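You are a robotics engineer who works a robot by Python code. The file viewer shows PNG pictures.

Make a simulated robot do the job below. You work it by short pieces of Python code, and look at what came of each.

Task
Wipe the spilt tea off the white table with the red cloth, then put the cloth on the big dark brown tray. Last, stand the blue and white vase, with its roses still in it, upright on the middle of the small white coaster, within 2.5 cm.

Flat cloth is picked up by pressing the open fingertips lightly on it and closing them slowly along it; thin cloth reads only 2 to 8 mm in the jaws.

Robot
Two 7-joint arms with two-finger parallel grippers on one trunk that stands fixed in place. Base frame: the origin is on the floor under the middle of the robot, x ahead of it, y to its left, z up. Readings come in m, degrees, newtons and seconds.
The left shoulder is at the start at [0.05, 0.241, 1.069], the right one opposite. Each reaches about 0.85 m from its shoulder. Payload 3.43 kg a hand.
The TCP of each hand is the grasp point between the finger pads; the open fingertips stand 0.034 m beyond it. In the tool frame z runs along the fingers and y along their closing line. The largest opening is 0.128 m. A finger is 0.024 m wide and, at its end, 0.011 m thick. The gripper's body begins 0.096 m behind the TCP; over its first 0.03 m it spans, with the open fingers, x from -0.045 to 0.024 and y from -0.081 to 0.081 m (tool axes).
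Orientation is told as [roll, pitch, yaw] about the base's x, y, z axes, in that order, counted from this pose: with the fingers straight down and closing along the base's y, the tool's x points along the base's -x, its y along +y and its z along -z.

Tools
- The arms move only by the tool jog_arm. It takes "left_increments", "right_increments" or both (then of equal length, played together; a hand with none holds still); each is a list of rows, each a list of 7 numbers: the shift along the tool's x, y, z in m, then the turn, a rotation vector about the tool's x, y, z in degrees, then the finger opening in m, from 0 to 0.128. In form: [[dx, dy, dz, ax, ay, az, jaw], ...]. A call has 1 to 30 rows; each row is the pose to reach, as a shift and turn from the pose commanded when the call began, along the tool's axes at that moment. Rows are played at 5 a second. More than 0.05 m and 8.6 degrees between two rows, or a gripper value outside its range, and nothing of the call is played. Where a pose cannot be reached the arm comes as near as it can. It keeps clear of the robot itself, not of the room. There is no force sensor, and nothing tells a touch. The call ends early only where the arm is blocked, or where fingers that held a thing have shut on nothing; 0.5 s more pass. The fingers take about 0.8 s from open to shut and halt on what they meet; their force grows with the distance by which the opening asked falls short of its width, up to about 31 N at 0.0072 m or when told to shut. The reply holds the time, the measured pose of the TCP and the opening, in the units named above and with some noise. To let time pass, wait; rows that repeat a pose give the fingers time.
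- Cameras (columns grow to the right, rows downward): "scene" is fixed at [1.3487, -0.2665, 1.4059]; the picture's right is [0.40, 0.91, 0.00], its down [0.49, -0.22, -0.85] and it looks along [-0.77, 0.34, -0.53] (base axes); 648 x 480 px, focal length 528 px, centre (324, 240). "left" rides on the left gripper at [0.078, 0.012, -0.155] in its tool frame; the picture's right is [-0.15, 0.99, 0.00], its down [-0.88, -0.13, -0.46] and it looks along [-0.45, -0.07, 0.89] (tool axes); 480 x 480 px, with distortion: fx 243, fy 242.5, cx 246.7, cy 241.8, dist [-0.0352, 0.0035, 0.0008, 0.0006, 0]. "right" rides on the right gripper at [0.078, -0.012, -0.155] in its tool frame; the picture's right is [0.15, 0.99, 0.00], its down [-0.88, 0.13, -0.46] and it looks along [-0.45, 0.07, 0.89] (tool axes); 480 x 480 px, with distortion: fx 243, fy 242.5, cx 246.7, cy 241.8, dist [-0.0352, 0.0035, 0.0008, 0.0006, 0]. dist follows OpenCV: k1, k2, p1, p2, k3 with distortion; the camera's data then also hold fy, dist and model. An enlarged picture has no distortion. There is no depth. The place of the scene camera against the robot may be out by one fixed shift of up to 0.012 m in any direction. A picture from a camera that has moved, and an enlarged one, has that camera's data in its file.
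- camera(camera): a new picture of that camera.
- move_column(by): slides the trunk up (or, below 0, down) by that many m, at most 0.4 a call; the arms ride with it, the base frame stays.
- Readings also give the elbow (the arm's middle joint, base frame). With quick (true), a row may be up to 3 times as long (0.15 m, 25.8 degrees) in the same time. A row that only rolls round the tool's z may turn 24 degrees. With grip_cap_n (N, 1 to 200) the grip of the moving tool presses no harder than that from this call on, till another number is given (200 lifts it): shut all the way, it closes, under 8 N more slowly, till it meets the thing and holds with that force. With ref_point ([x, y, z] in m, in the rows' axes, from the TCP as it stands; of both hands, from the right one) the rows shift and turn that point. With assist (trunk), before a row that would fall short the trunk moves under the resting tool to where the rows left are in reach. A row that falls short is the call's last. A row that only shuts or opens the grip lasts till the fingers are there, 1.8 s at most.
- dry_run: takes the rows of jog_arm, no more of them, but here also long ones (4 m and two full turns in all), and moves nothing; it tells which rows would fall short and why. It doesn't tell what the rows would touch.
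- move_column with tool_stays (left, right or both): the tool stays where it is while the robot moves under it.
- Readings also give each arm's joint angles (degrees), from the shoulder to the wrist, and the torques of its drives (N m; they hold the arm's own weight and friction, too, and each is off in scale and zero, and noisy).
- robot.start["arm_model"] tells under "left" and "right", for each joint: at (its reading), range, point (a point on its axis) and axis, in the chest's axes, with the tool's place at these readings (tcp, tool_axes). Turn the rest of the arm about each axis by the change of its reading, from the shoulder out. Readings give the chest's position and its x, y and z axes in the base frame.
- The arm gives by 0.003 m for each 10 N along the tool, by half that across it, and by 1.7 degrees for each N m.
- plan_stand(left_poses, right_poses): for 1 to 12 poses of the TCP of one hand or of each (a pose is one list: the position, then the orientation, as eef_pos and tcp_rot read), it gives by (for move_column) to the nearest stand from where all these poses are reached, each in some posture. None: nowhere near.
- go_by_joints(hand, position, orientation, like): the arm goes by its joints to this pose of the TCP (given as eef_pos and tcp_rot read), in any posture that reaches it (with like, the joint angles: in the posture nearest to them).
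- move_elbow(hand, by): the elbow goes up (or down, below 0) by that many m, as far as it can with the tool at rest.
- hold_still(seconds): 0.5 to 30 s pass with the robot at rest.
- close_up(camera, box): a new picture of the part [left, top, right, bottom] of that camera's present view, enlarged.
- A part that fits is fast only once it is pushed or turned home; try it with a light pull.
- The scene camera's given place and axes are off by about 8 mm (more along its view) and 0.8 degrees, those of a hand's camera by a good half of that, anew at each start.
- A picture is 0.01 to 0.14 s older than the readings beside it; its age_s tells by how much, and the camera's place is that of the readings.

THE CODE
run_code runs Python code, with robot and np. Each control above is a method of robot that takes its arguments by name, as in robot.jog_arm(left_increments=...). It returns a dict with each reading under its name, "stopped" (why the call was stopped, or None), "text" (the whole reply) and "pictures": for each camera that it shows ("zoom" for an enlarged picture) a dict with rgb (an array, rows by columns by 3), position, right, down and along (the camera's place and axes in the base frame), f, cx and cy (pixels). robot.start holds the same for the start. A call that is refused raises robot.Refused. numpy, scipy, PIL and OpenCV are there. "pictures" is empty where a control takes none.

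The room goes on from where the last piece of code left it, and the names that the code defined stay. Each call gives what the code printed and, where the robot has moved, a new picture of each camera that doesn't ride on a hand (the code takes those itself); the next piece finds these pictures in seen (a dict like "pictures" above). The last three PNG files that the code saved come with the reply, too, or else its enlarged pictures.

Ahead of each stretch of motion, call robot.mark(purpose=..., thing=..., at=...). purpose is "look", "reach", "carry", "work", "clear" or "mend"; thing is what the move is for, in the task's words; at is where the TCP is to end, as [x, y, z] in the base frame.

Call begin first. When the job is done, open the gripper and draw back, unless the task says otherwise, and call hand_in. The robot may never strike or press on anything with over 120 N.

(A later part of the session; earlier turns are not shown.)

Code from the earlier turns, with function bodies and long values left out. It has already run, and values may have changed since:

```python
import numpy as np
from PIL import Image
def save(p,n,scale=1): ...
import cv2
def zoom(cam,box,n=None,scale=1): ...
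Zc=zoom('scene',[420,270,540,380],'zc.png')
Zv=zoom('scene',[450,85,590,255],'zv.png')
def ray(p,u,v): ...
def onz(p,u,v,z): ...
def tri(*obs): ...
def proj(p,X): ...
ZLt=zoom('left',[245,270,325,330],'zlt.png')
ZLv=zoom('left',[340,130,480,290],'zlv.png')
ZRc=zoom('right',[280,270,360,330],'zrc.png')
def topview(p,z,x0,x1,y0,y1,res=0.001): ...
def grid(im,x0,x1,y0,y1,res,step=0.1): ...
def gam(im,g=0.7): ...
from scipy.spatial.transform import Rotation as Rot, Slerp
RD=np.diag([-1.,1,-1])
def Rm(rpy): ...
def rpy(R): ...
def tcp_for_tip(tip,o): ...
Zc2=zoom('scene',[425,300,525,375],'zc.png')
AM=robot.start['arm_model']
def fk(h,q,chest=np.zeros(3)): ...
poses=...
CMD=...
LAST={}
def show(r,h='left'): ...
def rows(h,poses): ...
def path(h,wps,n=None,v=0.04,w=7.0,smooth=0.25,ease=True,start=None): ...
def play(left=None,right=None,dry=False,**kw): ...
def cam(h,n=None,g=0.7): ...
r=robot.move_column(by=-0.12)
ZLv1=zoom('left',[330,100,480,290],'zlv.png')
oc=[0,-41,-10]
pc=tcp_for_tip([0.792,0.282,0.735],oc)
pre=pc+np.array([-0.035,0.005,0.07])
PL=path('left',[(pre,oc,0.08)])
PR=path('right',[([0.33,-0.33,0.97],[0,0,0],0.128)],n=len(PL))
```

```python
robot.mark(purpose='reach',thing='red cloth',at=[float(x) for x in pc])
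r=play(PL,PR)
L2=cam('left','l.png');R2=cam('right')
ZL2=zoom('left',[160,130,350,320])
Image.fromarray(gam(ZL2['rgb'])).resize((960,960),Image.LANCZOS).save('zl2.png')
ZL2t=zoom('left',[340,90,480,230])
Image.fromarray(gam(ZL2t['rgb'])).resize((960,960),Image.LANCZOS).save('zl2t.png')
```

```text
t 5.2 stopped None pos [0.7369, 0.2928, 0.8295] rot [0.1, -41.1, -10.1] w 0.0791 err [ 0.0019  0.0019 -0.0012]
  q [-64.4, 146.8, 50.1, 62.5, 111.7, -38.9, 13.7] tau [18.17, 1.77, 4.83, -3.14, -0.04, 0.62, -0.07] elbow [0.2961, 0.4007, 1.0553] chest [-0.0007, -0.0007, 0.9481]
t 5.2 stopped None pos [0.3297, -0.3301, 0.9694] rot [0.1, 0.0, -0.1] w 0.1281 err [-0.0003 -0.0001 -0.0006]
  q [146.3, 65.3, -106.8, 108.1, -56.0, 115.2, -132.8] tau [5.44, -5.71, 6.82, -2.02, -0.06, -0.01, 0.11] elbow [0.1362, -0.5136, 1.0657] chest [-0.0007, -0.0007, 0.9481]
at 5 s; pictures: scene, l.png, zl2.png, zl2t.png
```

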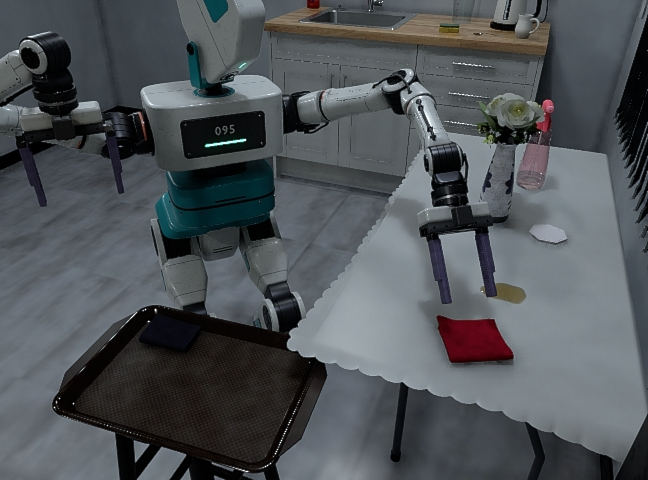

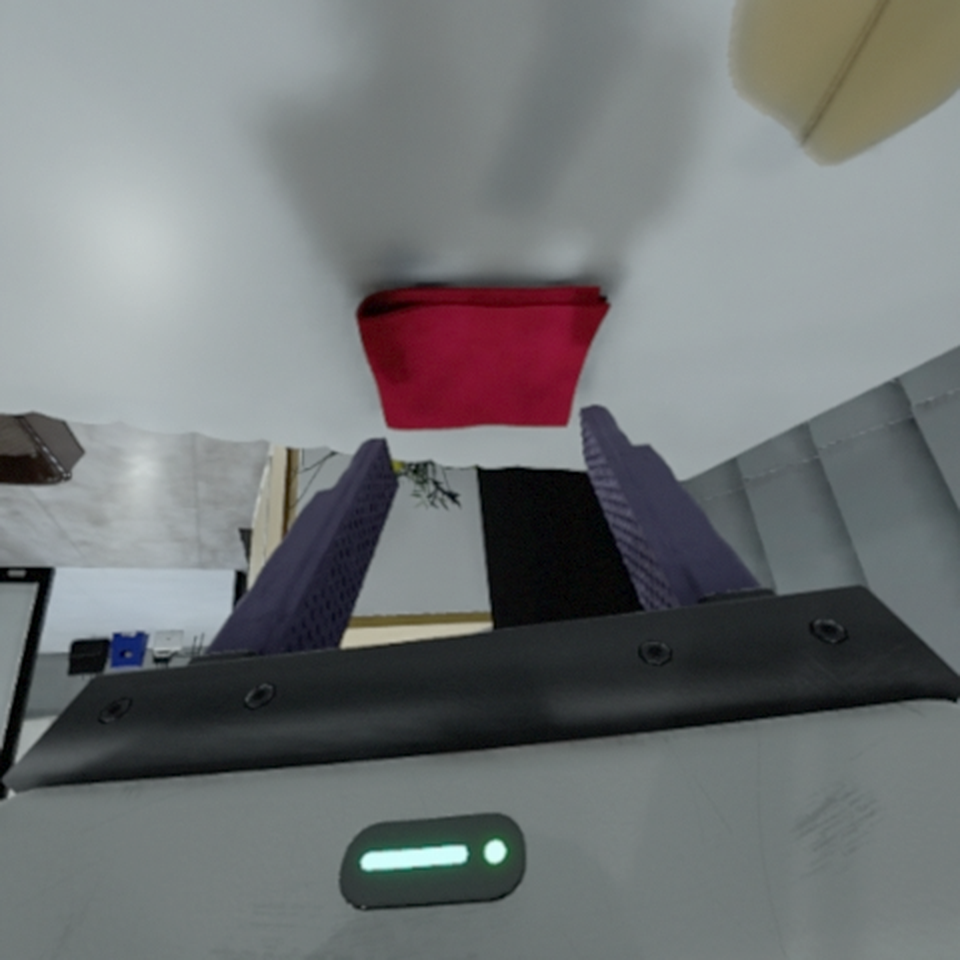

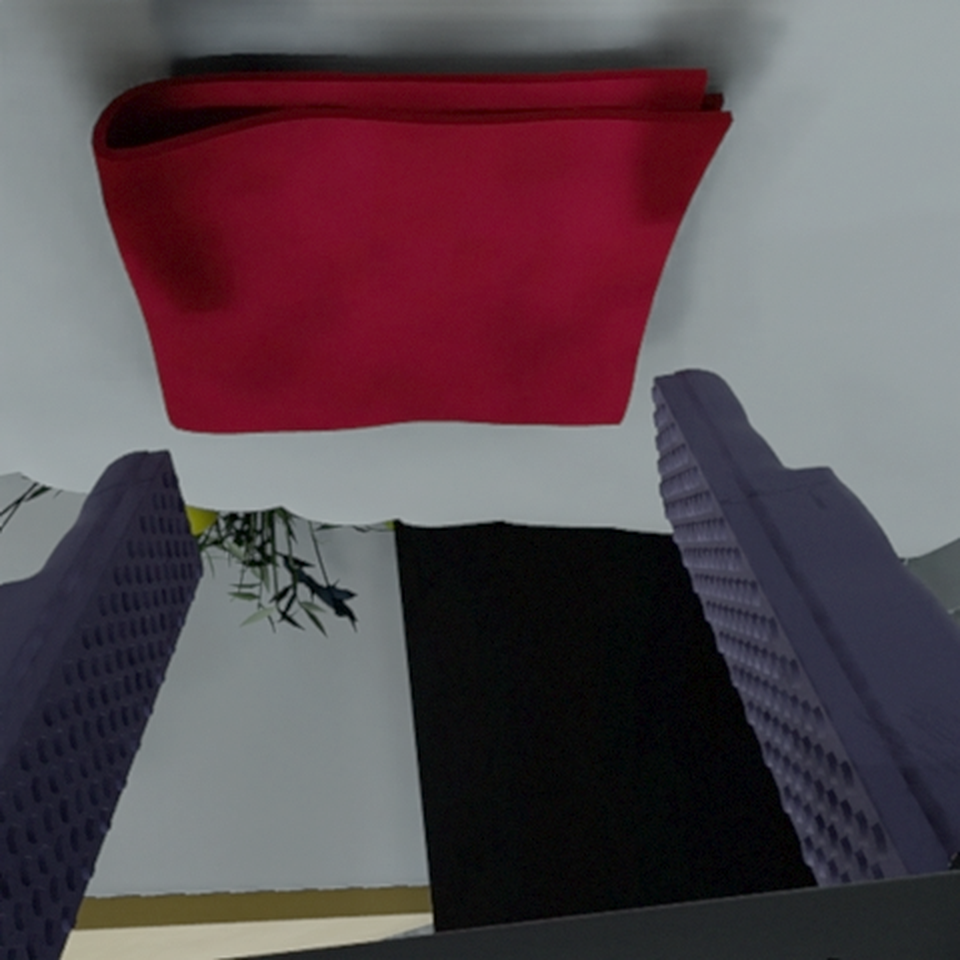

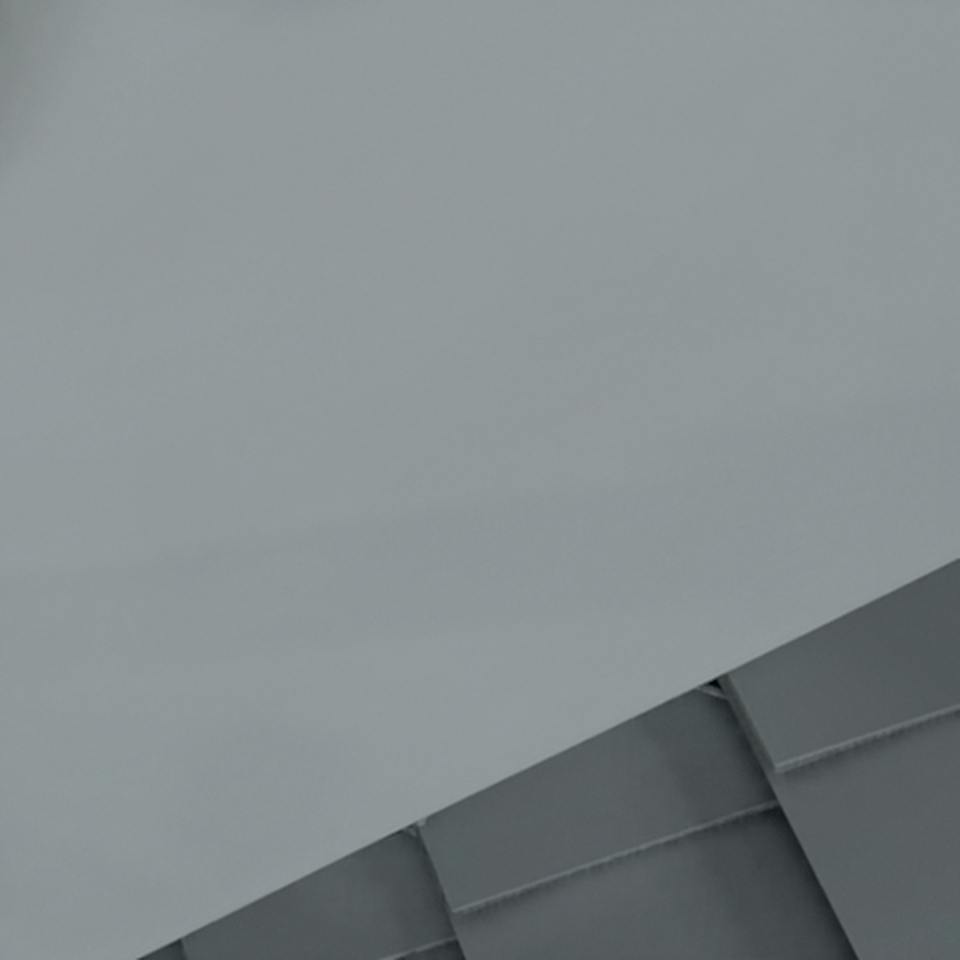

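```python
print('cloth near-left top', tri((Zc2,897/2,244/2),(ZL2,732/2,115/2)), tri((ZRc,402,284),(ZL2,732/2,115/2)))
print('cloth near-left low', tri((Zc2,840/2,237/2),(ZL2,706/2,72/2)), tri((ZRc,397,264),(ZL2,706/2,72/2)))
print('tea seam end', tri((Zc,447,140),(L2,803/2,145/2)), tri((ZLt,213,303),(L2,803/2,145/2)))
print('cloth',[onz(ZL2,u/2,v/2,0.733) for u,v in [(95,130),(732,115),(622,423),(172,428)]])
P1=path('left',[(pc,oc,0.08)],n=6)
r=play(P1,dry=True)
P2=path('left',[(tcp_for_tip([0.66,-0.17,0.8],[0,-40,-35]),[0,-40,-35],0.08)])
r=play(P2,dry=True)
print(r.keys())
```

```text
cloth near-left top (array([0.7712, 0.3477, 0.7377]), [0.001674703081609263, 0.0016747030816091964]) (array([0.746 , 0.3466, 0.7592]), [0.00030329276136890866, 0.0003032927613686486])
cloth near-left low (array([0.7629, 0.3444, 0.7336]), [0.0015113184239502156, 0.0015113184239502401]) (array([0.7392, 0.3436, 0.7551]), [0.00044040419915446395, 0.0004404041991544353])
tea seam end (array([0.727 , 0.4232, 0.7235]), [0.00342355879875781, 0.0034235587987579814]) (array([0.7254, 0.4245, 0.7278]), [0.0002844639558554915, 0.00028446395585555735])
cloth [array([0.7356, 0.2365, 0.733 ]), array([0.7783, 0.3497, 0.733 ]), array([0.8944, 0.3111, 0.733 ]), array([0.8405, 0.1966, 0.733 ])]
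left hand would fall short: row 2, 3, 4, 5, 6 (row 2: joint 1, 2 at its end (1 is at the shoulder); short by 0.008 m and 0.0 degrees; another posture of the arm reaches the last pose; with assist the robot looks for a place from which the rows are in reach)
left hand would fall short: row 3, 4, 5, 6, 7, 8, 9, 10, 11, 12, 13, 14 (row 3: joint 1, 2 at its end (1 is at the shoulder); short by 0.02 m and 1.0 degrees; another posture of the arm reaches the last pose; with assist the robot looks for a place from which the rows are in reach)
dict_keys(['stopped', 'text', 'left hand would fall short', 'pictures'])
at 5 s; pictures: scene
```

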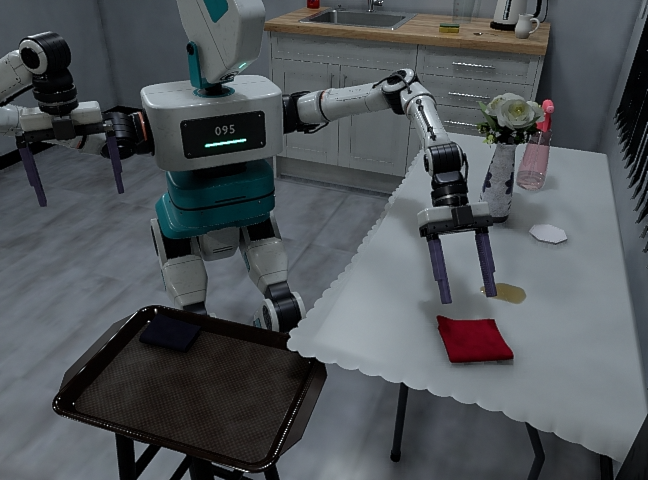

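```python
from scipy.optimize import least_squares, minimize
chest=np.array([-0.0007,-0.0007,0.9481])
q0=np.array([-64.4,146.8,50.1,62.5,111.7,-38.9,13.7])
print(fk('left',q0,chest)[0],rpy(fk('left',q0,chest)[1]))
RNG=np.array(AM['left']['range'])
def ik(p,R,seed,ch=None,wt=1e-4):
    ch=chest if ch is None else ch
    def f(q):
        a,B,_=fk('left',q,ch)
        return np.r_[(a-p)*10,Rot.from_matrix(B@R.T).as_rotvec()*2,(q-seed)*wt]
    s=least_squares(f,np.clip(seed,RNG[:,0]+1.1,RNG[:,1]-1.1),bounds=(RNG[:,0]+1,RNG[:,1]-1))
    return s.x,np.linalg.norm(s.fun[:6])
VASE=np.array([0.425,0.625])
def hgt(p,u,v,xy):
    o,d=ray(p,u,v);t=((xy-o[:2])@d[:2])/(d[:2]@d[:2]);return o+t*d
print('roses top',hgt(Zv,300,22,VASE),'sides',hgt(Zv,198,112,VASE),hgt(Zv,392,75,VASE),'rim',hgt(Zv,288,163,VASE),'low leaf',hgt(Zv,240,178,VASE))
def body(q,ch=None):
    p,R,pts=fk('left',q,chest if ch is None else ch)
    S=[]
    for a,b in ((pts[2],pts[3]),(pts[3],pts[5])):
        for t in np.linspace(0,1,6): S.append([*(a+(b-a)*t),0.055])
    for l,rr in (([0,0,-0.18],.05),([0,.06,-0.12],.045),([0,-.06,-0.12],.045),([0.078,0.012,-0.155],.03),([0,.05,-0.04],.02),([0,-.05,-0.04],.02),([0,.045,0.025],.015),([0,-.045,0.025],.015)):
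        S.append([*(p+R@np.array(l)),rr])
    return np.array(S),p,R
def clear(S):
    dr=np.linalg.norm(S[:,:2]-VASE,axis=1)-0.095;dz=S[:,2]-1.06
    dv=np.where((dr>0)&(dz>0),np.hypot(dr,dz),np.maximum(dr,dz))-S[:,3]
    return dv.min(),(S[:,2]-S[:,3]).min()-0.725
def sweep(qa,qb,n=13):
    out=[body(qa+(qb-qa)*s) for s in np.linspace(0,1,n)]
    c=np.array([clear(o[0]) for o in out]);P=np.array([o[1] for o in out])
    d=P[-1]-P[0];t=np.clip((P-P[0])@d/(d@d+1e-9),0,1)
    dev=np.linalg.norm(P-P[0]-t[:,None]*d,axis=1).max()
    sink=min(P[0,2],P[-1,2])-P[:,2].min()
    ang=sum(Rot.from_matrix(a[2].T@b[2]).magnitude() for a,b in zip(out,out[1:]))
    return dict(vase=c[:,0].min(),table=c[:,1].min(),dev=dev,sink=sink,len=np.linalg.norm(np.diff(P,axis=0),axis=1).sum(),ang=ang,P=P)
q1,e=ik(pre,Rm(oc),np.array([105,35,-115,60,125,-45,10.]));print(q1,e)
print(ik(pc,Rm(oc),q1))
s=sweep(q0,q1);print('direct',{k:v for k,v in s.items() if k!='P'})
def cost(qm):
    c=0
    for a,b in ((q0,qm),(qm,q1)):
        s=sweep(a,b,7)
        c+=s['len']+0.15*s['ang']+30*max(0,0.085-s['vase'])+30*max(0,0.06-s['table'])+30*max(0,s['dev']-0.12)+30*max(0,s['sink']-0.01)+0.001*np.abs(a-b).max()
    return c
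import time;t0=time.time()
res=minimize(cost,np.array([25,90,-30,125,120,-40,20.]),method='Nelder-Mead',options=dict(maxfev=700,initial_simplex=np.array([25,90,-30,125,120,-40,20.])+np.vstack([np.zeros(7),10*np.eye(7)])))
qm=res.x;print(qm,res.fun,time.time()-t0)
print(fk('left',qm,chest)[0],rpy(fk('left',qm,chest)[1]),fk('left',qm,chest)[2])
print(sweep(q0,qm));print(sweep(qm,q1))
```

```text
[0.7356 0.2909 0.829 ] [  0.0463 -41.1229 -10.1252]
roses top [0.4171 0.6166 1.0438] sides [0.3731 0.5641 0.9607] [0.4736 0.6704 1.0096] rim [0.4253 0.6253 0.9237] low leaf [0.4005 0.5982 0.9052]
[ 114.0107   34.3419 -125.7056   62.5125  107.8461  -41.06     14.803 ] 1.973633639109777e-05
(array([ 101.6436,   27.8101, -122.4532,   48.3417,  110.9852,  -36.8137,
          7.6425]), np.float64(2.1292864917955388e-05))
direct {'vase': np.float64(-0.12875157288833003), 'table': np.float64(-0.15181495118584887), 'dev': np.float64(0.576187363054611), 'sink': np.float64(0.199158932155451), 'len': np.float64(1.4391578859362655), 'ang': 2.546242318447859}
[ 51.7522  89.7095  18.6032 152.0821  80.0802 -85.1514   6.7844] 2.160360236799184 2.1120362281799316
[0.3427 0.2953 1.0803] [ 79.5921 -33.9396 -84.0696] [[0.0493 0.1761 0.9481]
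 [0.0493 0.2405 0.9481]
 [0.0497 0.3334 0.9478]
 [0.0573 0.5505 0.966 ]
 [0.078  0.4751 1.0251]
 [0.1094 0.295  1.1157]
 [0.1637 0.2951 1.1074]]
{'vase': np.float64(0.08144632276052129), 'table': np.float64(0.07018529401879203), 'dev': np.float64(0.10553810557349143), 'sink': np.float64(0.0), 'len': np.float64(0.5270022559457094), 'ang': 1.1398337726670056, 'P': array([[0.7356, 0.2909, 0.829 ],
       [0.7085, 0.3164, 0.8839],
       [0.6749, 0.3384, 0.9308],
       [0.6372, 0.3559, 0.9693],
       [0.5974, 0.3682, 0.9996],
       [0.5575, 0.3748, 1.0225],
       [0.5191, 0.3758, 1.0391],
       [0.4831, 0.3715, 1.051 ],
       [0.45  , 0.3624, 1.0595],
       [0.4199, 0.3493, 1.0658],
       [0.3924, 0.3332, 1.0711],
       [0.3668, 0.3148, 1.0758],
       [0.3427, 0.2953, 1.0803]])}
{'vase': np.float64(0.0730024074861911), 'table': np.float64(0.053053707582835785), 'dev': np.float64(0.1197994965516698), 'sink': np.float64(0.012998574866833201), 'len': np.float64(0.5647956395078458), 'ang': 1.9086702184219848, 'P': array([[0.3427, 0.2953, 1.0803],
       [0.3744, 0.2894, 1.0709],
       [0.4083, 0.2785, 1.0581],
       [0.4436, 0.2627, 1.0412],
       [0.4791, 0.2427, 1.0196],
       [0.514 , 0.2204, 0.9929],
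       [0.5473, 0.1988, 0.9612],
       [0.5789, 0.1818, 0.9257],
       [0.6093, 0.1738, 0.8886],
       [0.6396, 0.179 , 0.8541],
       [0.6707, 0.2003, 0.828 ],
       [0.703 , 0.2384, 0.8177],
       [0.735 , 0.2909, 0.8307]])}
at 5 s; pictures: none, as the robot has not moved
```

```python
def unpack(x):
    return x[:7],x[7:]
pend=np.array([0.70,0.29,0.87])
def cost2(x):
    qm,qe=unpack(x);c=0
    for a,b in ((q0,qm),(qm,qe)):
        s=sweep(a,b,9)
        c+=s['len']+0.2*s['ang']+300*max(0,0.085-s['vase'])**2*10+3000*max(0,0.065-s['table'])**2+3000*max(0,s['dev']-0.12)**2+3000*max(0,s['sink']-0.005)**2+0.0005*np.linalg.norm(a-b)
    p,R,pts=fk('left',qe,chest)
    c+=1.3*np.linalg.norm(p-pre)+0.3*Rot.from_matrix(R.T@Rm(oc)).magnitude()
    c+=0.01*max(0,qe[1]-55)**2+0.01*max(0,80-qe[0])**2
    return c
lo=np.tile(RNG[:,0]+6,2);hi=np.tile(RNG[:,1]-6,2)
sols=[]
t0=time.time()
for qm0 in ([25,90,-30,130,120,-40,20.],[60,95,-40,130,110,-60,20.],[-10,100,20,125,120,-60,20.]):
    res=minimize(lambda y:cost2(y*50),np.r_[qm0,q1]/50,method='SLSQP',bounds=list(zip(lo/50,hi/50)),options=dict(maxiter=80))
    sols.append((res.fun,res.x*50));qm,qe=unpack(res.x*50)
    print(res.fun,qm,qe,time.time()-t0)
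    for q in (qm,qe): print('   ',fk('left',q,chest)[0],rpy(fk('left',q,chest)[1]),fk('left',q,chest)[2][[3,5]].ravel())
    for a,b in ((q0,qm),(qm,qe)): print('   ',{k:round(float(v),3) for k,v in sweep(a,b,25).items() if k!='P'})
```

```text
1.1596938929035838 [  0.3677 104.9489  21.9542 135.1764  94.198  -59.3395  40.5083] [  79.772    55.8085  -40.0169  122.3774   73.4573 -102.0334   44.8848] 4.851022481918335
    [0.4221 0.2729 0.8887] [ -4.7442 -40.6727 -12.1388] [0.0673 0.5381 1.0354 0.2764 0.3243 1.067 ]
    [0.4822 0.2501 0.9416] [  0.429  -41.3132  -9.966 ] [0.2339 0.4897 0.9304 0.3285 0.2753 1.1188]
    {'vase': 0.084, 'table': 0.07, 'dev': 0.069, 'sink': 0.0, 'len': 0.357, 'ang': 0.247}
    {'vase': 0.083, 'table': 0.122, 'dev': 0.06, 'sink': 0.0, 'len': 0.167, 'ang': 0.466}
1.143580726435961 [  3.1487 103.8585  19.9047 138.      90.1307 -56.7032  43.11  ] [ 79.7819  55.9274 -61.3185 116.4084  63.5515 -82.444   46.1083] 9.89132308959961
    [0.4226 0.2623 0.8958] [ -4.6488 -45.0266 -13.1138] [0.0636 0.5398 1.0299 0.2649 0.3187 1.0621]
    [0.5472 0.2284 0.853 ] [  0.0061 -41.0187 -10.0074] [0.2362 0.4874 0.9242 0.3946 0.2553 1.031 ]
    {'vase': 0.085, 'table': 0.07, 'dev': 0.075, 'sink': 0.0, 'len': 0.364, 'ang': 0.27}
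    {'vase': 0.084, 'table': 0.081, 'dev': 0.07, 'sink': 0.006, 'len': 0.215, 'ang': 0.566}
1.2030262095889095 [ 19.2213 119.1033   5.0901 134.811  105.5721 -51.1672  38.94  ] [  80.154    55.4119  -38.2919  124.853    70.0349 -105.9004   47.815 ] 13.496645450592041
    [0.4093 0.2893 0.9228] [ -4.2667 -41.5322  -7.9414] [0.018  0.5105 1.0985 0.2572 0.3283 1.099 ]
    [0.4766 0.2612 0.954 ] [  3.0045 -43.9793  -7.5311] [0.2354 0.4887 0.9317 0.3127 0.2704 1.1236]
    {'vase': 0.085, 'table': 0.07, 'dev': 0.082, 'sink': 0.0, 'len': 0.389, 'ang': 0.231}
    {'vase': 0.083, 'table': 0.138, 'dev': 0.053, 'sink': 0.005, 'len': 0.162, 'ang': 0.366}
at 5 s; pictures: none, as the robot has not moved
```

```python
def gj(q,h='left'):
    p,R,_=fk(h,q,chest)
    r=robot.go_by_joints(hand=h,position=[float(x) for x in p],orientation=[float(x) for x in rpy(R)],like=[float(x) for x in q])
    CMD[h]=[p,R,CMD[h][2]];show(r,h)
    if r['stopped']: print(r['text'])
    return r
qm,e=ik(np.array([0.425,0.275,0.89]),Rm(oc),sols[0][1][:7]);print(qm,e,{k:round(float(v),3) for k,v in sweep(q0,qm,25).items() if k!='P'})
robot.mark(purpose='mend',thing='red cloth',at=[0.425,0.275,0.89])
r=gj(qm)
qa=np.array(r['left_joint angles'])
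def cost3(qe):
    s=sweep(qa,qe,11)
    c=s['len']+0.2*s['ang']+3000*max(0,0.08-s['vase'])**2+3000*max(0,0.07-s['table'])**2+3000*max(0,s['dev']-0.1)**2+3000*max(0,s['sink']-0.005)**2
    p,R,pts=fk('left',qe,chest)
    c+=1.3*np.linalg.norm(p-pre)+0.3*Rot.from_matrix(R.T@Rm(oc)).magnitude()
    c+=0.01*max(0,qe[1]-58)**2+0.01*max(0,88-qe[0])**2
    return c
res=minimize(lambda y:cost3(y*50),sols[1][1][7:]/50,method='SLSQP',bounds=list(zip(lo[:7]/50,hi[:7]/50)),options=dict(maxiter=100))
qe=res.x*50;print(qe,fk('left',qe,chest)[0],rpy(fk('left',qe,chest)[1]));print(sweep(qa,qe))
```

```text
[ -1.9843 111.5724  23.6964 137.033   89.5515 -58.7488  50.6503] 1.0655199522891256e-05 {'vase': 0.093, 'table': 0.07, 'dev': 0.053, 'sink': 0.0, 'len': 0.339, 'ang': 0.173}
t 8.0 stopped None pos [0.4245, 0.2749, 0.8896] rot [-0.1, -41.1, -9.8] w 0.0791 err [-0.0005 -0.0001 -0.0004]
  q [-1.1, 112.0, 22.5, 137.5, 89.4, -58.0, 51.2] tau [6.23, 6.63, 4.58, -3.0, -0.41, 0.36, -0.09] elbow [0.0709, 0.5283, 1.0747] chest [0.0005, -0.0008, 0.9504]
[ 87.9187  58.6172 -72.7927 121.7684  64.6101 -78.5973  53.1889] [0.5255 0.2158 0.8428] [ -0.0002 -41.0001  -9.9996]
{'vase': np.float64(0.07984778738005165), 'table': np.float64(0.06930863275786259), 'dev': np.float64(0.07575720761994469), 'sink': np.float64(0.006030005255187931), 'len': np.float64(0.23617069359583273), 'ang': 0.7082024328788188, 'P': array([[0.4236, 0.274 , 0.8886],
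       [0.4299, 0.3014, 0.8897],
       [0.4353, 0.3219, 0.8864],
       [0.441 , 0.3347, 0.8798],
       [0.448 , 0.3397, 0.871 ],
       [0.4564, 0.3372, 0.8616],
       [0.4662, 0.328 , 0.8528],
       [0.4767, 0.3133, 0.8455],
       [0.4875, 0.2946, 0.8402],
       [0.4979, 0.2737, 0.8373],
       [0.5077, 0.2524, 0.8368],
       [0.5168, 0.2325, 0.8386],
       [0.5255, 0.2158, 0.8428]])}
at 8 s; pictures: scene
```

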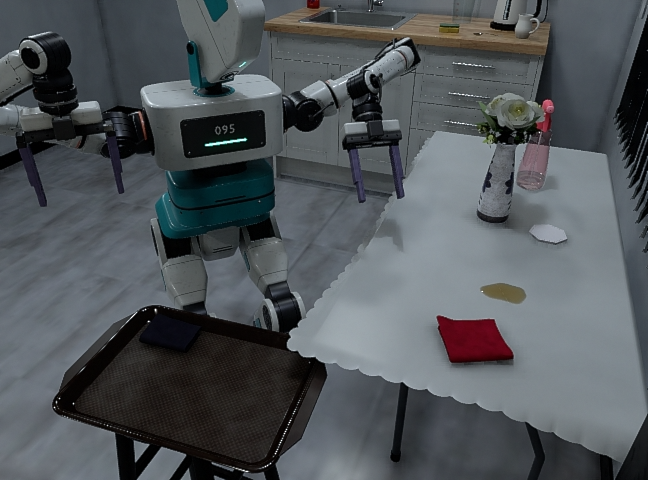

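```python
def zsave(camn,box,n=None,g=0.7,s=2):
    p=zoom(camn,box)
    if n: Image.fromarray(gam(p['rgb'],g)).resize((p['rgb'].shape[1]*s,p['rgb'].shape[0]*s),Image.LANCZOS).save(n)
    return p
def zat(camn,P,X,half,n=None,**k):
    u,v=proj(P,X)[0];H,W=P['rgb'].shape[:2]
    return zsave(camn,[int(max(0,u-half)),int(max(0,v-half)),int(min(W,u+half)),int(min(H,v+half))],n,**k)
L3=cam('left')
ZL3c=zat('left',L3,[0.8,0.28,0.73],40,'a.png');ZL3t=zat('left',L3,[0.7,0.437,0.725],40,'b.png')
chest=np.array(r['chest position'])
qe2,e=ik(np.array([0.525,0.22,0.86]),Rm(oc),qe,wt=3e-3);s=sweep(qa,qe2,25);print(qe2,e,{k:round(float(v),3) for k,v in s.items() if k!='P'})
assert s['vase']>0.065 and s['table']>0.06
robot.mark(purpose='reach',thing='red cloth',at=[float(x) for x in pc])
r=gj(qe2)
L4=cam('left','l.png')
ZL4c=zat('left',L4,[0.8,0.28,0.73],50);ZL4t=zat('left',L4,[0.7,0.437,0.725],50)
P1=path('left',[(pre,oc,0.08),(pc,oc,0.08)])
play(P1,dry=True)
ow=[0,-40,10]
full=[(pre,Rm(oc),.08),(pc,Rm(oc),.08),(pc+[0,0,-0.012],Rm(oc),.08),(tcp_for_tip([0.72,0.52,0.73],ow),Rm(ow),.08),(tcp_for_tip([0.72,0.3,0.85],oc),Rm(oc),.08),(tcp_for_tip([0.66,-0.17,0.82],[0,-40,-35]),Rm([0,-40,-35]),.08),(tcp_for_tip([0.66,-0.17,0.68],[0,-40,-35]),Rm([0,-40,-35]),.08)]
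play(full,dry=True)
```

```text
[ 89.5234  59.0137 -71.6616 121.3596  66.8843 -79.8775  52.0175] 0.0015103882482834403 {'vase': 0.079, 'table': 0.082, 'dev': 0.074, 'sink': 0.009, 'len': 0.23, 'ang': 0.708}
t 11.5 stopped None pos [0.5243, 0.2199, 0.86] rot [0.0, -40.9, -9.9] w 0.0791 err [-0.0007 -0.0001  0.0001]
  q [87.1, 58.3, -68.5, 121.0, 66.5, -81.5, 51.3] tau [11.42, -0.02, 5.82, -0.88, -0.62, 0.54, -0.02] elbow [0.2241, 0.4949, 0.948] chest [0.0005, -0.0008, 0.9504]
every row is in reach
every row is in reach
at 12 s; pictures: scene, a.png, b.png, l.png
```

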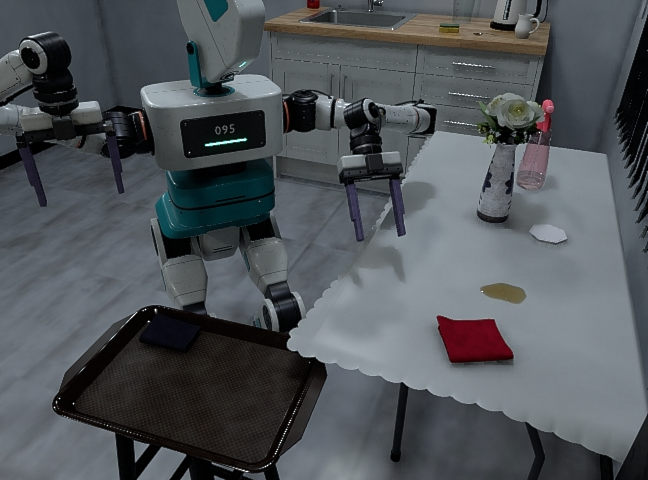

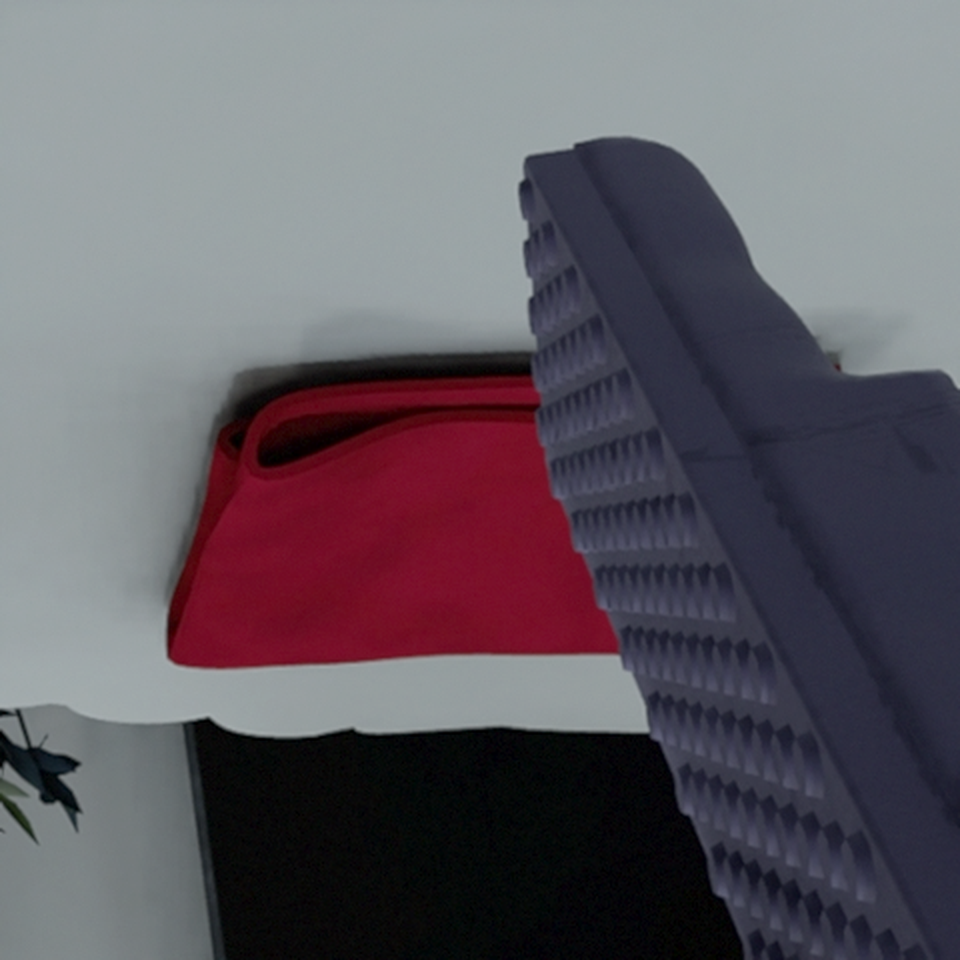

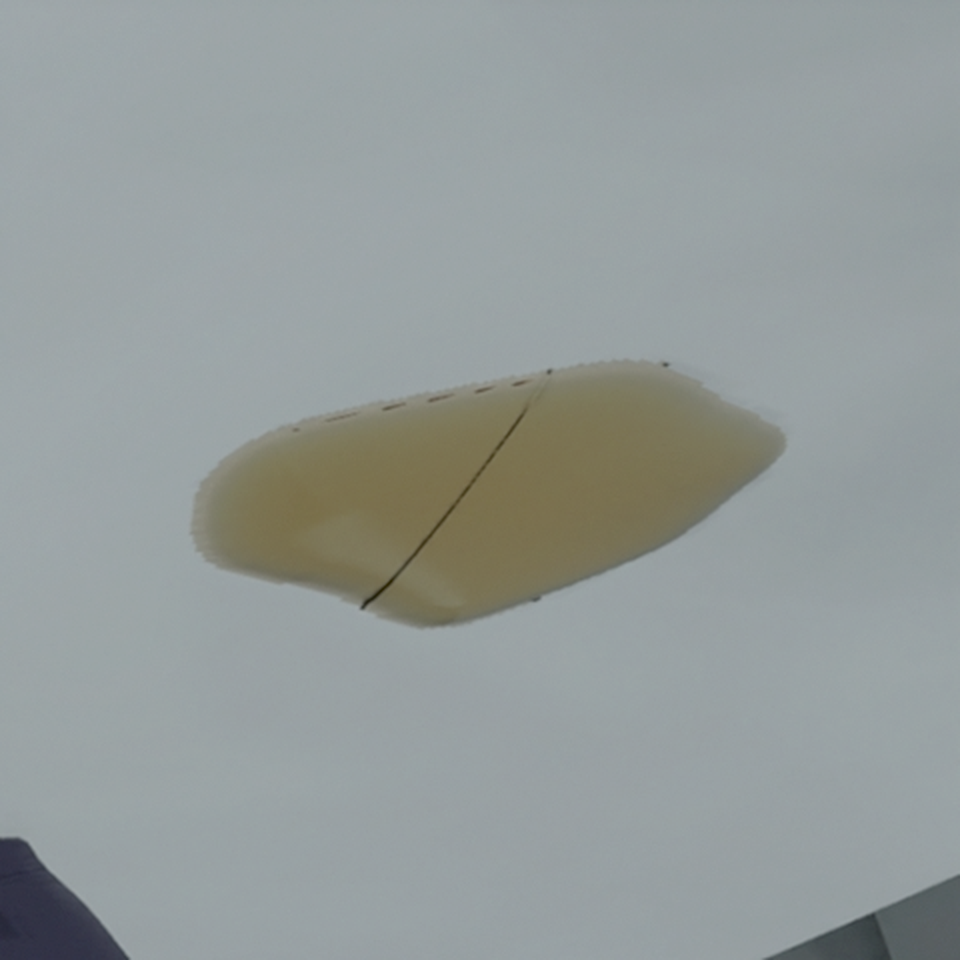

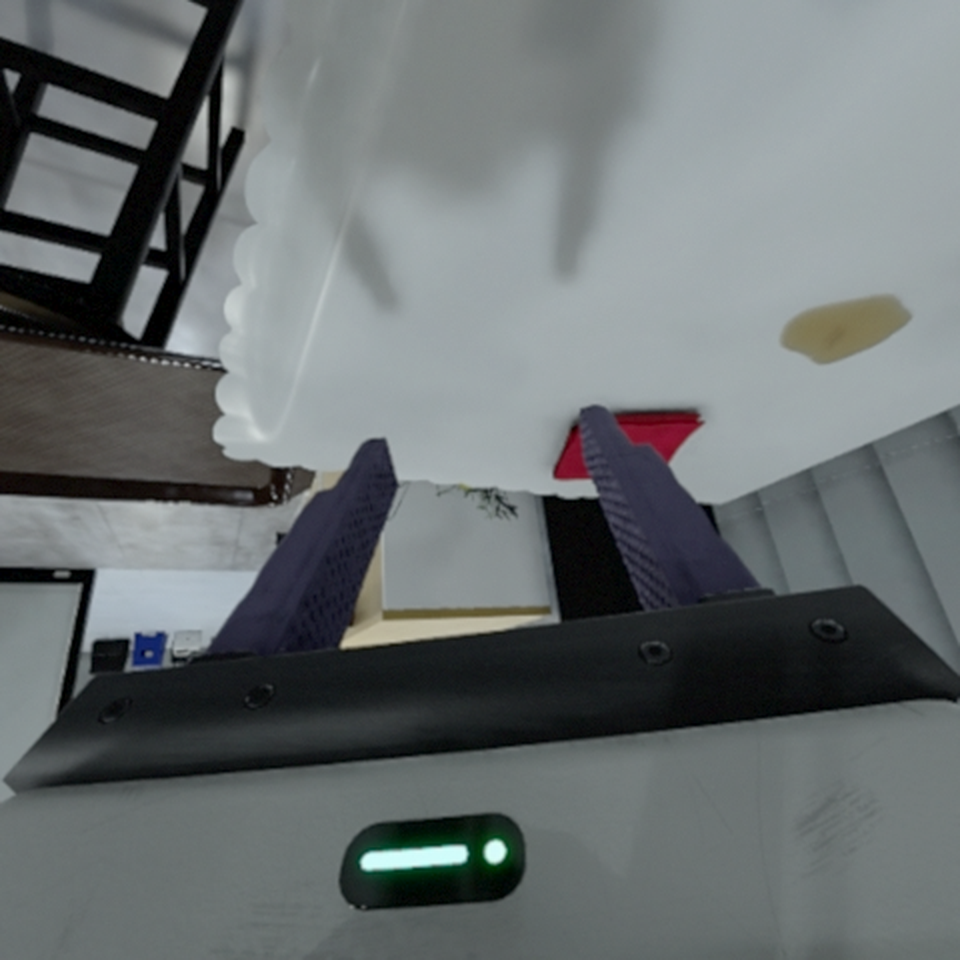

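```python
print('near end',tri((ZLt,247,182),(ZL3t,549/2,371/2)), tri((ZLt,247,182),(ZL3t,549/2,371/2),(Zc,395,60)))
print('dot',tri((ZLt,291,189),(ZL3t,666/2,364/2)))
print('far end',tri((ZL3t,363/2,608/2),(L2,802/2,146/2)),tri((ZL3t,363/2,608/2),(L2,802/2,146/2),(Zc,447,140)))
print('loop',tri((ZL3c,262/2,462/2),(ZL2,110/2,145/2)), tri((ZL3c,250/2,470/2),(ZL2,98/2,152/2),(Zc2,165/2,203/2)))
print('far corner',tri((ZL3c,172/2,662/2),(ZL2,172/2,427/2)))
pT=np.array([0.7369,0.2928,0.8295]);RT=Rm([0.1,-41.1,-10.1])
for l in ([.012,.0396,.034],[.012,-.0396,.034],[-.012,-.0396,.034]):
    print(l,proj(ZL2,pT+RT@np.array(l))*2)
# scene camera check against the fingertips
pT=np.array(r['left_eef_pos']);RT=Rm(r['left_tcp_rot'])
Zs=zoom('scene',[335,180,425,250])
im=np.ascontiguousarray(np.array(Image.fromarray(gam(Zs['rgb'])).resize((1296,960),Image.LANCZOS)))
for sx in (-1,1):
  for sy in (-1,1):
    u,v=proj(Zs,pT+RT@np.array([.012*sx,.0396*sy,.034]))[0]*2;cv2.circle(im,(int(u),int(v)),4,(255,0,0),-1);print(sx,sy,u,v)
Image.fromarray(im).save('a.png')
Image.fromarray(gam(ZL4t['rgb'])).resize((960,960),Image.LANCZOS).save('b.png')
Image.fromarray(gam(ZL4c['rgb'])).resize((960,960),Image.LANCZOS).save('c.png')
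```

```text
near end (array([0.6663, 0.4424, 0.7259]), [0.0007243729055300144, 0.0007243729055299605]) (array([0.6674, 0.4414, 0.7235]), [0.0017627286794371724, 0.001989096418947505, 0.0032948152838303503])
dot (array([0.6725, 0.4596, 0.7256]), [0.0006175338209428658, 0.0006175338209429858])
far end (array([0.7241, 0.4224, 0.7295]), [0.0008543252690277917, 0.0008543252690276994]) (array([0.7276, 0.4224, 0.7253]), [0.0017976593711767695, 0.0029447101369631783, 0.004068028364043759])
loop (array([0.7233, 0.2471, 0.7498]), [0.000349838288666825, 0.00034983828866682866]) (array([0.7277, 0.2434, 0.7476]), [0.0013465947585943698, 0.0013141170985069546, 0.0005948766991366202])
far corner (array([0.8159, 0.2095, 0.7478]), [0.0003285337740633868, 0.0003285337740634386])
[0.012, 0.0396, 0.034] [[671.6051 364.6047]]
[0.012, -0.0396, 0.034] [[195.9093 431.8395]]
[-0.012, -0.0396, 0.034] [[228.2312 558.8897]]
-1 -1 428.5120688294128 761.8767896204016
-1 1 932.68068803749 695.0149102623925
1 -1 387.94789285034193 788.9793088945107
1 1 882.1377009151706 723.1253605471686
at 12 s; pictures: a.png, b.png, c.png
```

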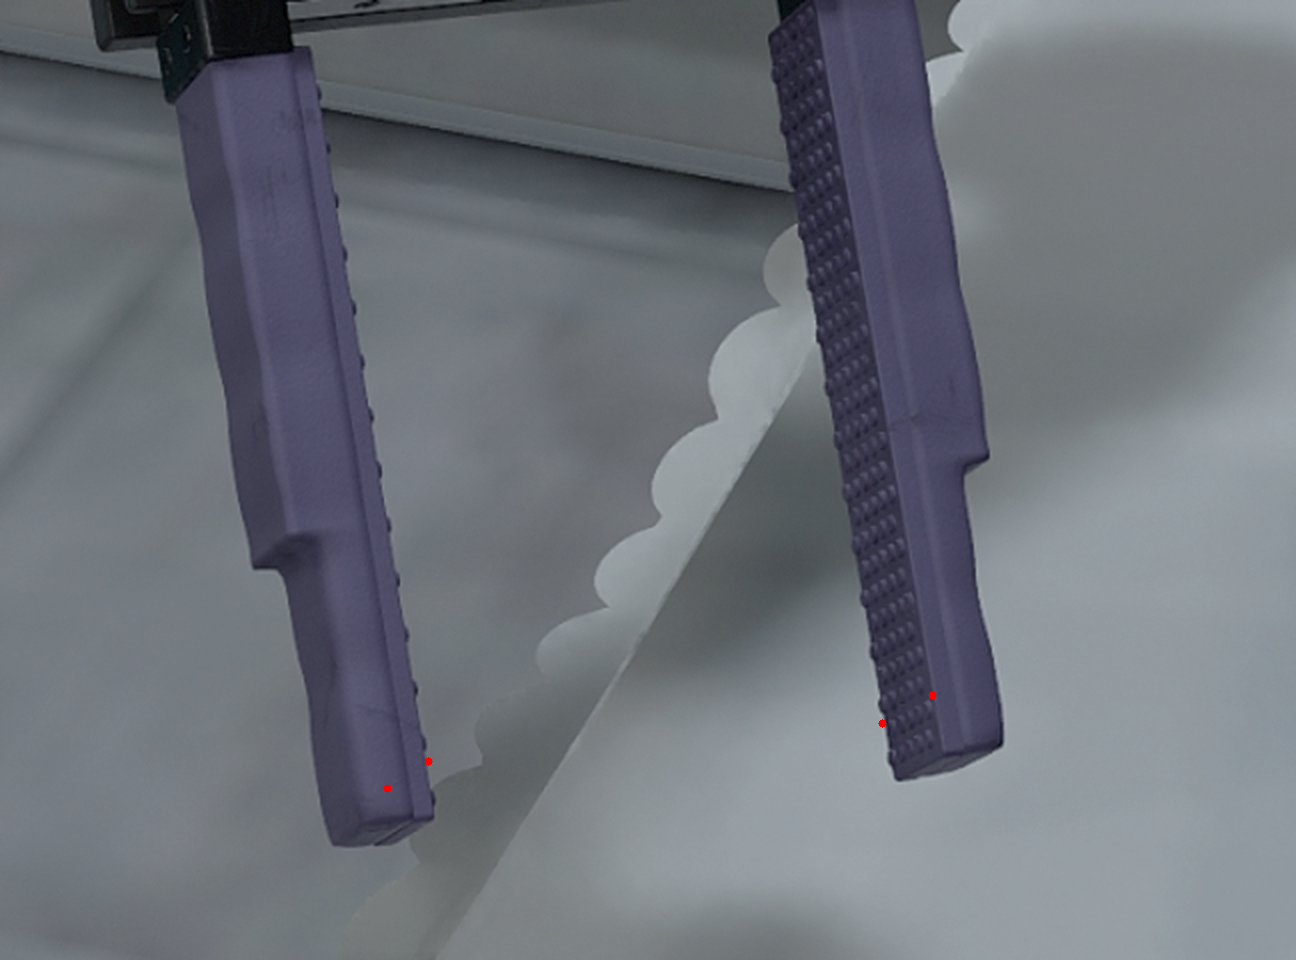

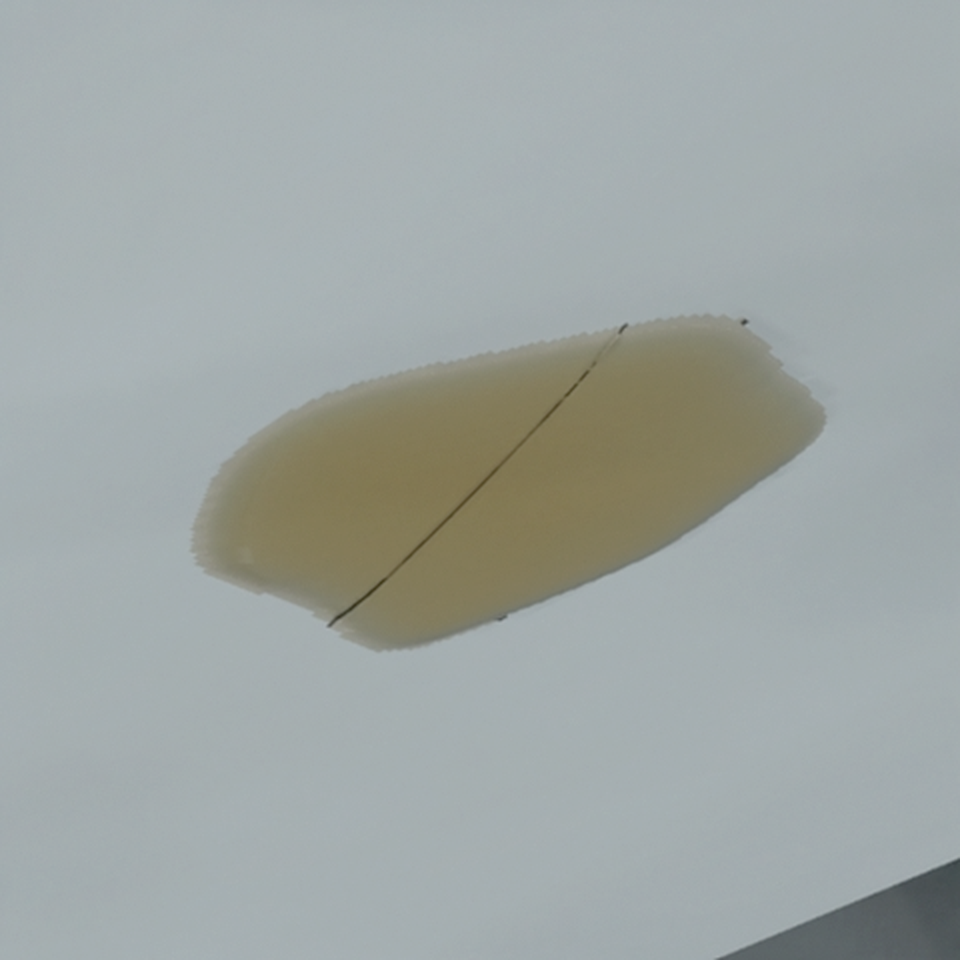

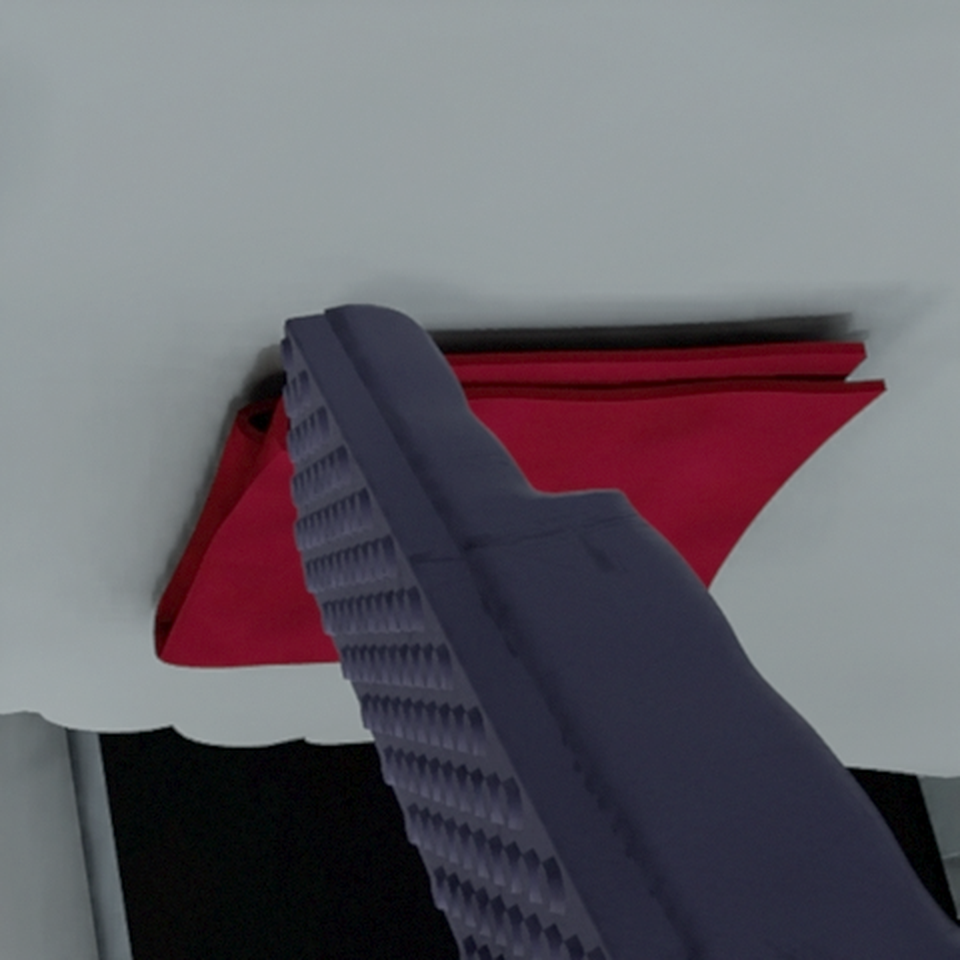

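```python
def corr(p,c):
    A=np.stack([p['right'],p['down'],p['along']],1);B=A@Rot.from_rotvec(c[3:]).as_matrix()
    q=dict(p);q['position']=p['position']+A@c[:3];q['right'],q['down'],q['along']=B.T;return q
def isS(p): return abs(p['position'][0]-1.3487)<1e-3
p2=np.array([0.7369,0.2928,0.8295]);R2_=Rm([0.1,-41.1,-10.1])
hw=0.0403
KN=[(ZL2,655/2,378/2,p2+R2_@[.012,hw,.034]),(ZL2,168/2,451/2,p2+R2_@[.012,-hw,.034]),(ZL2,202/2,573/2,p2+R2_@[-.012,-hw,.034]),
 (Zs,433/2,818/2,pT+RT@[-.012,-hw,.034]),(Zs,943/2,755/2,pT+RT@[-.012,hw,.034]),(Zs,897/2,780/2,pT+RT@[.012,hw,.034]),(Zs,392/2,846/2,pT+RT@[.012,-hw,.034])]
FE={'near':[(ZLt,247,182),(ZL3t,549/2,371/2),(ZL4t,626/2,325/2),(Zc,393,58)],
 'dot':[(ZLt,291,189),(ZL3t,666/2,364/2),(ZL4t,745/2,321/2)],
 'far':[(ZL3t,363/2,608/2),(L2,802/2,146/2),(ZL4t,330/2,626/2),(Zc,447,140),(Zc2,1073/2,30/2)],
 'dot2':[(ZL3t,536/2,600/2),(ZL4t,501/2,618/2),(Zc,511,139),(Zc2,1258/2,23/2)],
 'ctop':[(Zc2,897/2,244/2),(ZL2,732/2,119/2),(ZL4c,885/2,389/2)],
 'clow':[(Zc2,840/2,237/2),(ZL2,706/2,78/2),(ZL4c,866/2,355/2)],
 'flower':[(ZLv,179,154),(ZLv1,365,273)],
 'loop':[(ZL3c,262/2,462/2),(ZL2,110/2,145/2)],
 'cfar':[(ZL3c,172/2,662/2),(ZL2,172/2,427/2),(ZL4c,163/2,660/2)]}
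def BA(KN,FE,ztab=None):
    names=list(FE);X0=np.array([tri(*FE[n])[0] for n in names])
    def f(x):
        cs,cl=x[:6],x[6:12];X=x[13:].reshape(-1,3);out=[cs[:3]/0.008,cs[3:]/np.radians(0.6),cl[:3]/0.003,cl[3:]/np.radians(0.35)]
        def e(p,u,v,P):
            o,d=ray(corr(p,cs if isS(p) else cl),u,v);return np.cross(P-o,d)/0.0008
        for p,u,v,P in KN: out.append(e(p,u,v,P))
        for n,P in zip(names,X):
            for p,u,v in FE[n]: out.append(e(p,u,v,P))
            if n in('near','dot','far','dot2'): out.append([(P[2]-x[12])/0.0005])
        if ztab: out.append([(x[12]-ztab)/0.001])
        return np.concatenate(out)
    s=least_squares(f,np.r_[np.zeros(12),0.725,X0.ravel()],diff_step=None,x_scale=0.01,jac='3-point')
    cov=np.linalg.inv(s.jac.T@s.jac)
    print('cost',s.cost,'scene',s.x[:3],np.degrees(s.x[3:6]),'left',s.x[6:9],np.degrees(s.x[9:12]),'ztab',s.x[12],np.sqrt(cov[12,12]))
    for n,P in zip(names,s.x[13:].reshape(-1,3)): print(n,P)
    return s.x[:6],s.x[6:12]
CS,CL=BA(KN,FE)
def C(p): return corr(p,CS if isS(p) else CL)
print('cloth',[onz(C(Zc2),u/2,v/2,z) for u,v,z in [(172,350,.733),(897,244,.738),(1142,730,.735),(335,790,.735)]])
print('tea',[onz(C(Zc),u,v,0.725) for u,v in [(324,83),(425,56),(515,85),(526,118),(490,149),(400,127),(350,112)]])
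```

```text
cost 9.143862043488832 scene [-0.0041 -0.005  -0.0099] [ 0.1094  0.098  -0.7659] left [ 0.003  -0.0024  0.0001] [0.0229 0.0816 0.5499] ztab 0.7306030599403743 0.001226382535842502
near [0.66   0.4446 0.7306]
dot [0.6664 0.4616 0.7305]
far [0.7225 0.4258 0.7307]
dot2 [0.7332 0.4543 0.7306]
ctop [0.7656 0.3526 0.7436]
clow [0.7576 0.3493 0.7399]
flower [0.398  0.6006 0.8385]
loop [0.7228 0.2517 0.7484]
cfar [0.8149 0.2141 0.7463]
cloth [array([0.7336, 0.2451, 0.733 ]), array([0.7607, 0.3578, 0.738 ]), array([0.8557, 0.3249, 0.735 ]), array([0.8212, 0.2129, 0.735 ])]
tea [array([0.6576, 0.4051, 0.725 ]), array([0.659 , 0.4662, 0.725 ]), array([0.6954, 0.4917, 0.725 ]), array([0.7182, 0.4784, 0.725 ]), array([0.7303, 0.446 , 0.725 ]), array([0.7002, 0.4172, 0.725 ]), array([0.6814, 0.4023, 0.725 ])]
at 12 s; pictures: none, as the robot has not moved
```

```python
ZT=0.7306
def tcp_c(c,o): return np.array(c)-Rm(o)@np.array([0.012,0,0.034])
for pit in (-38,-39,-40,-41,-42,-43,-44,-46):
    oc=[0,pit,-13]
    pg=tcp_c([0.792,0.283,0.738],oc)
    P1=path('left',[(pg+[-0.03,0.0,0.05],oc,0.072),(pg+[0,0,0.012],oc,0.072)])+[(pg+[0,0,dz],Rm(oc),0.072) for dz in (0.006,0.002,0)]
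    t=play(P1+[(pg+[0.004,0,-0.006],Rm(oc),0.072)],dry=True)['text']
    if 'every row' in t: break
print(oc,pg,len(P1))
robot.mark(purpose='reach',thing='red cloth',at=[float(x) for x in pg])
r=play(P1)
L5=cam('left','l.png');zsave('scene',[425,290,535,375],'a.png')
```

```text
every row is in reach
[0, -38, -13] [0.7808 0.2856 0.7722] 13
t 14.5 stopped None pos [0.7806, 0.2862, 0.7735] rot [-0.2, -38.3, -12.7] w 0.0717 err [-0.0002  0.0006  0.0013]
  q [84.4, 23.3, -67.5, 34.7, 73.2, -59.0, -4.4] tau [17.95, 0.6, 3.03, 2.0, 0.06, 0.46, 0.02] elbow [0.3393, 0.3453, 0.93] chest [0.0004, -0.0009, 0.9505]
at 14 s; pictures: scene, l.png, a.png
```

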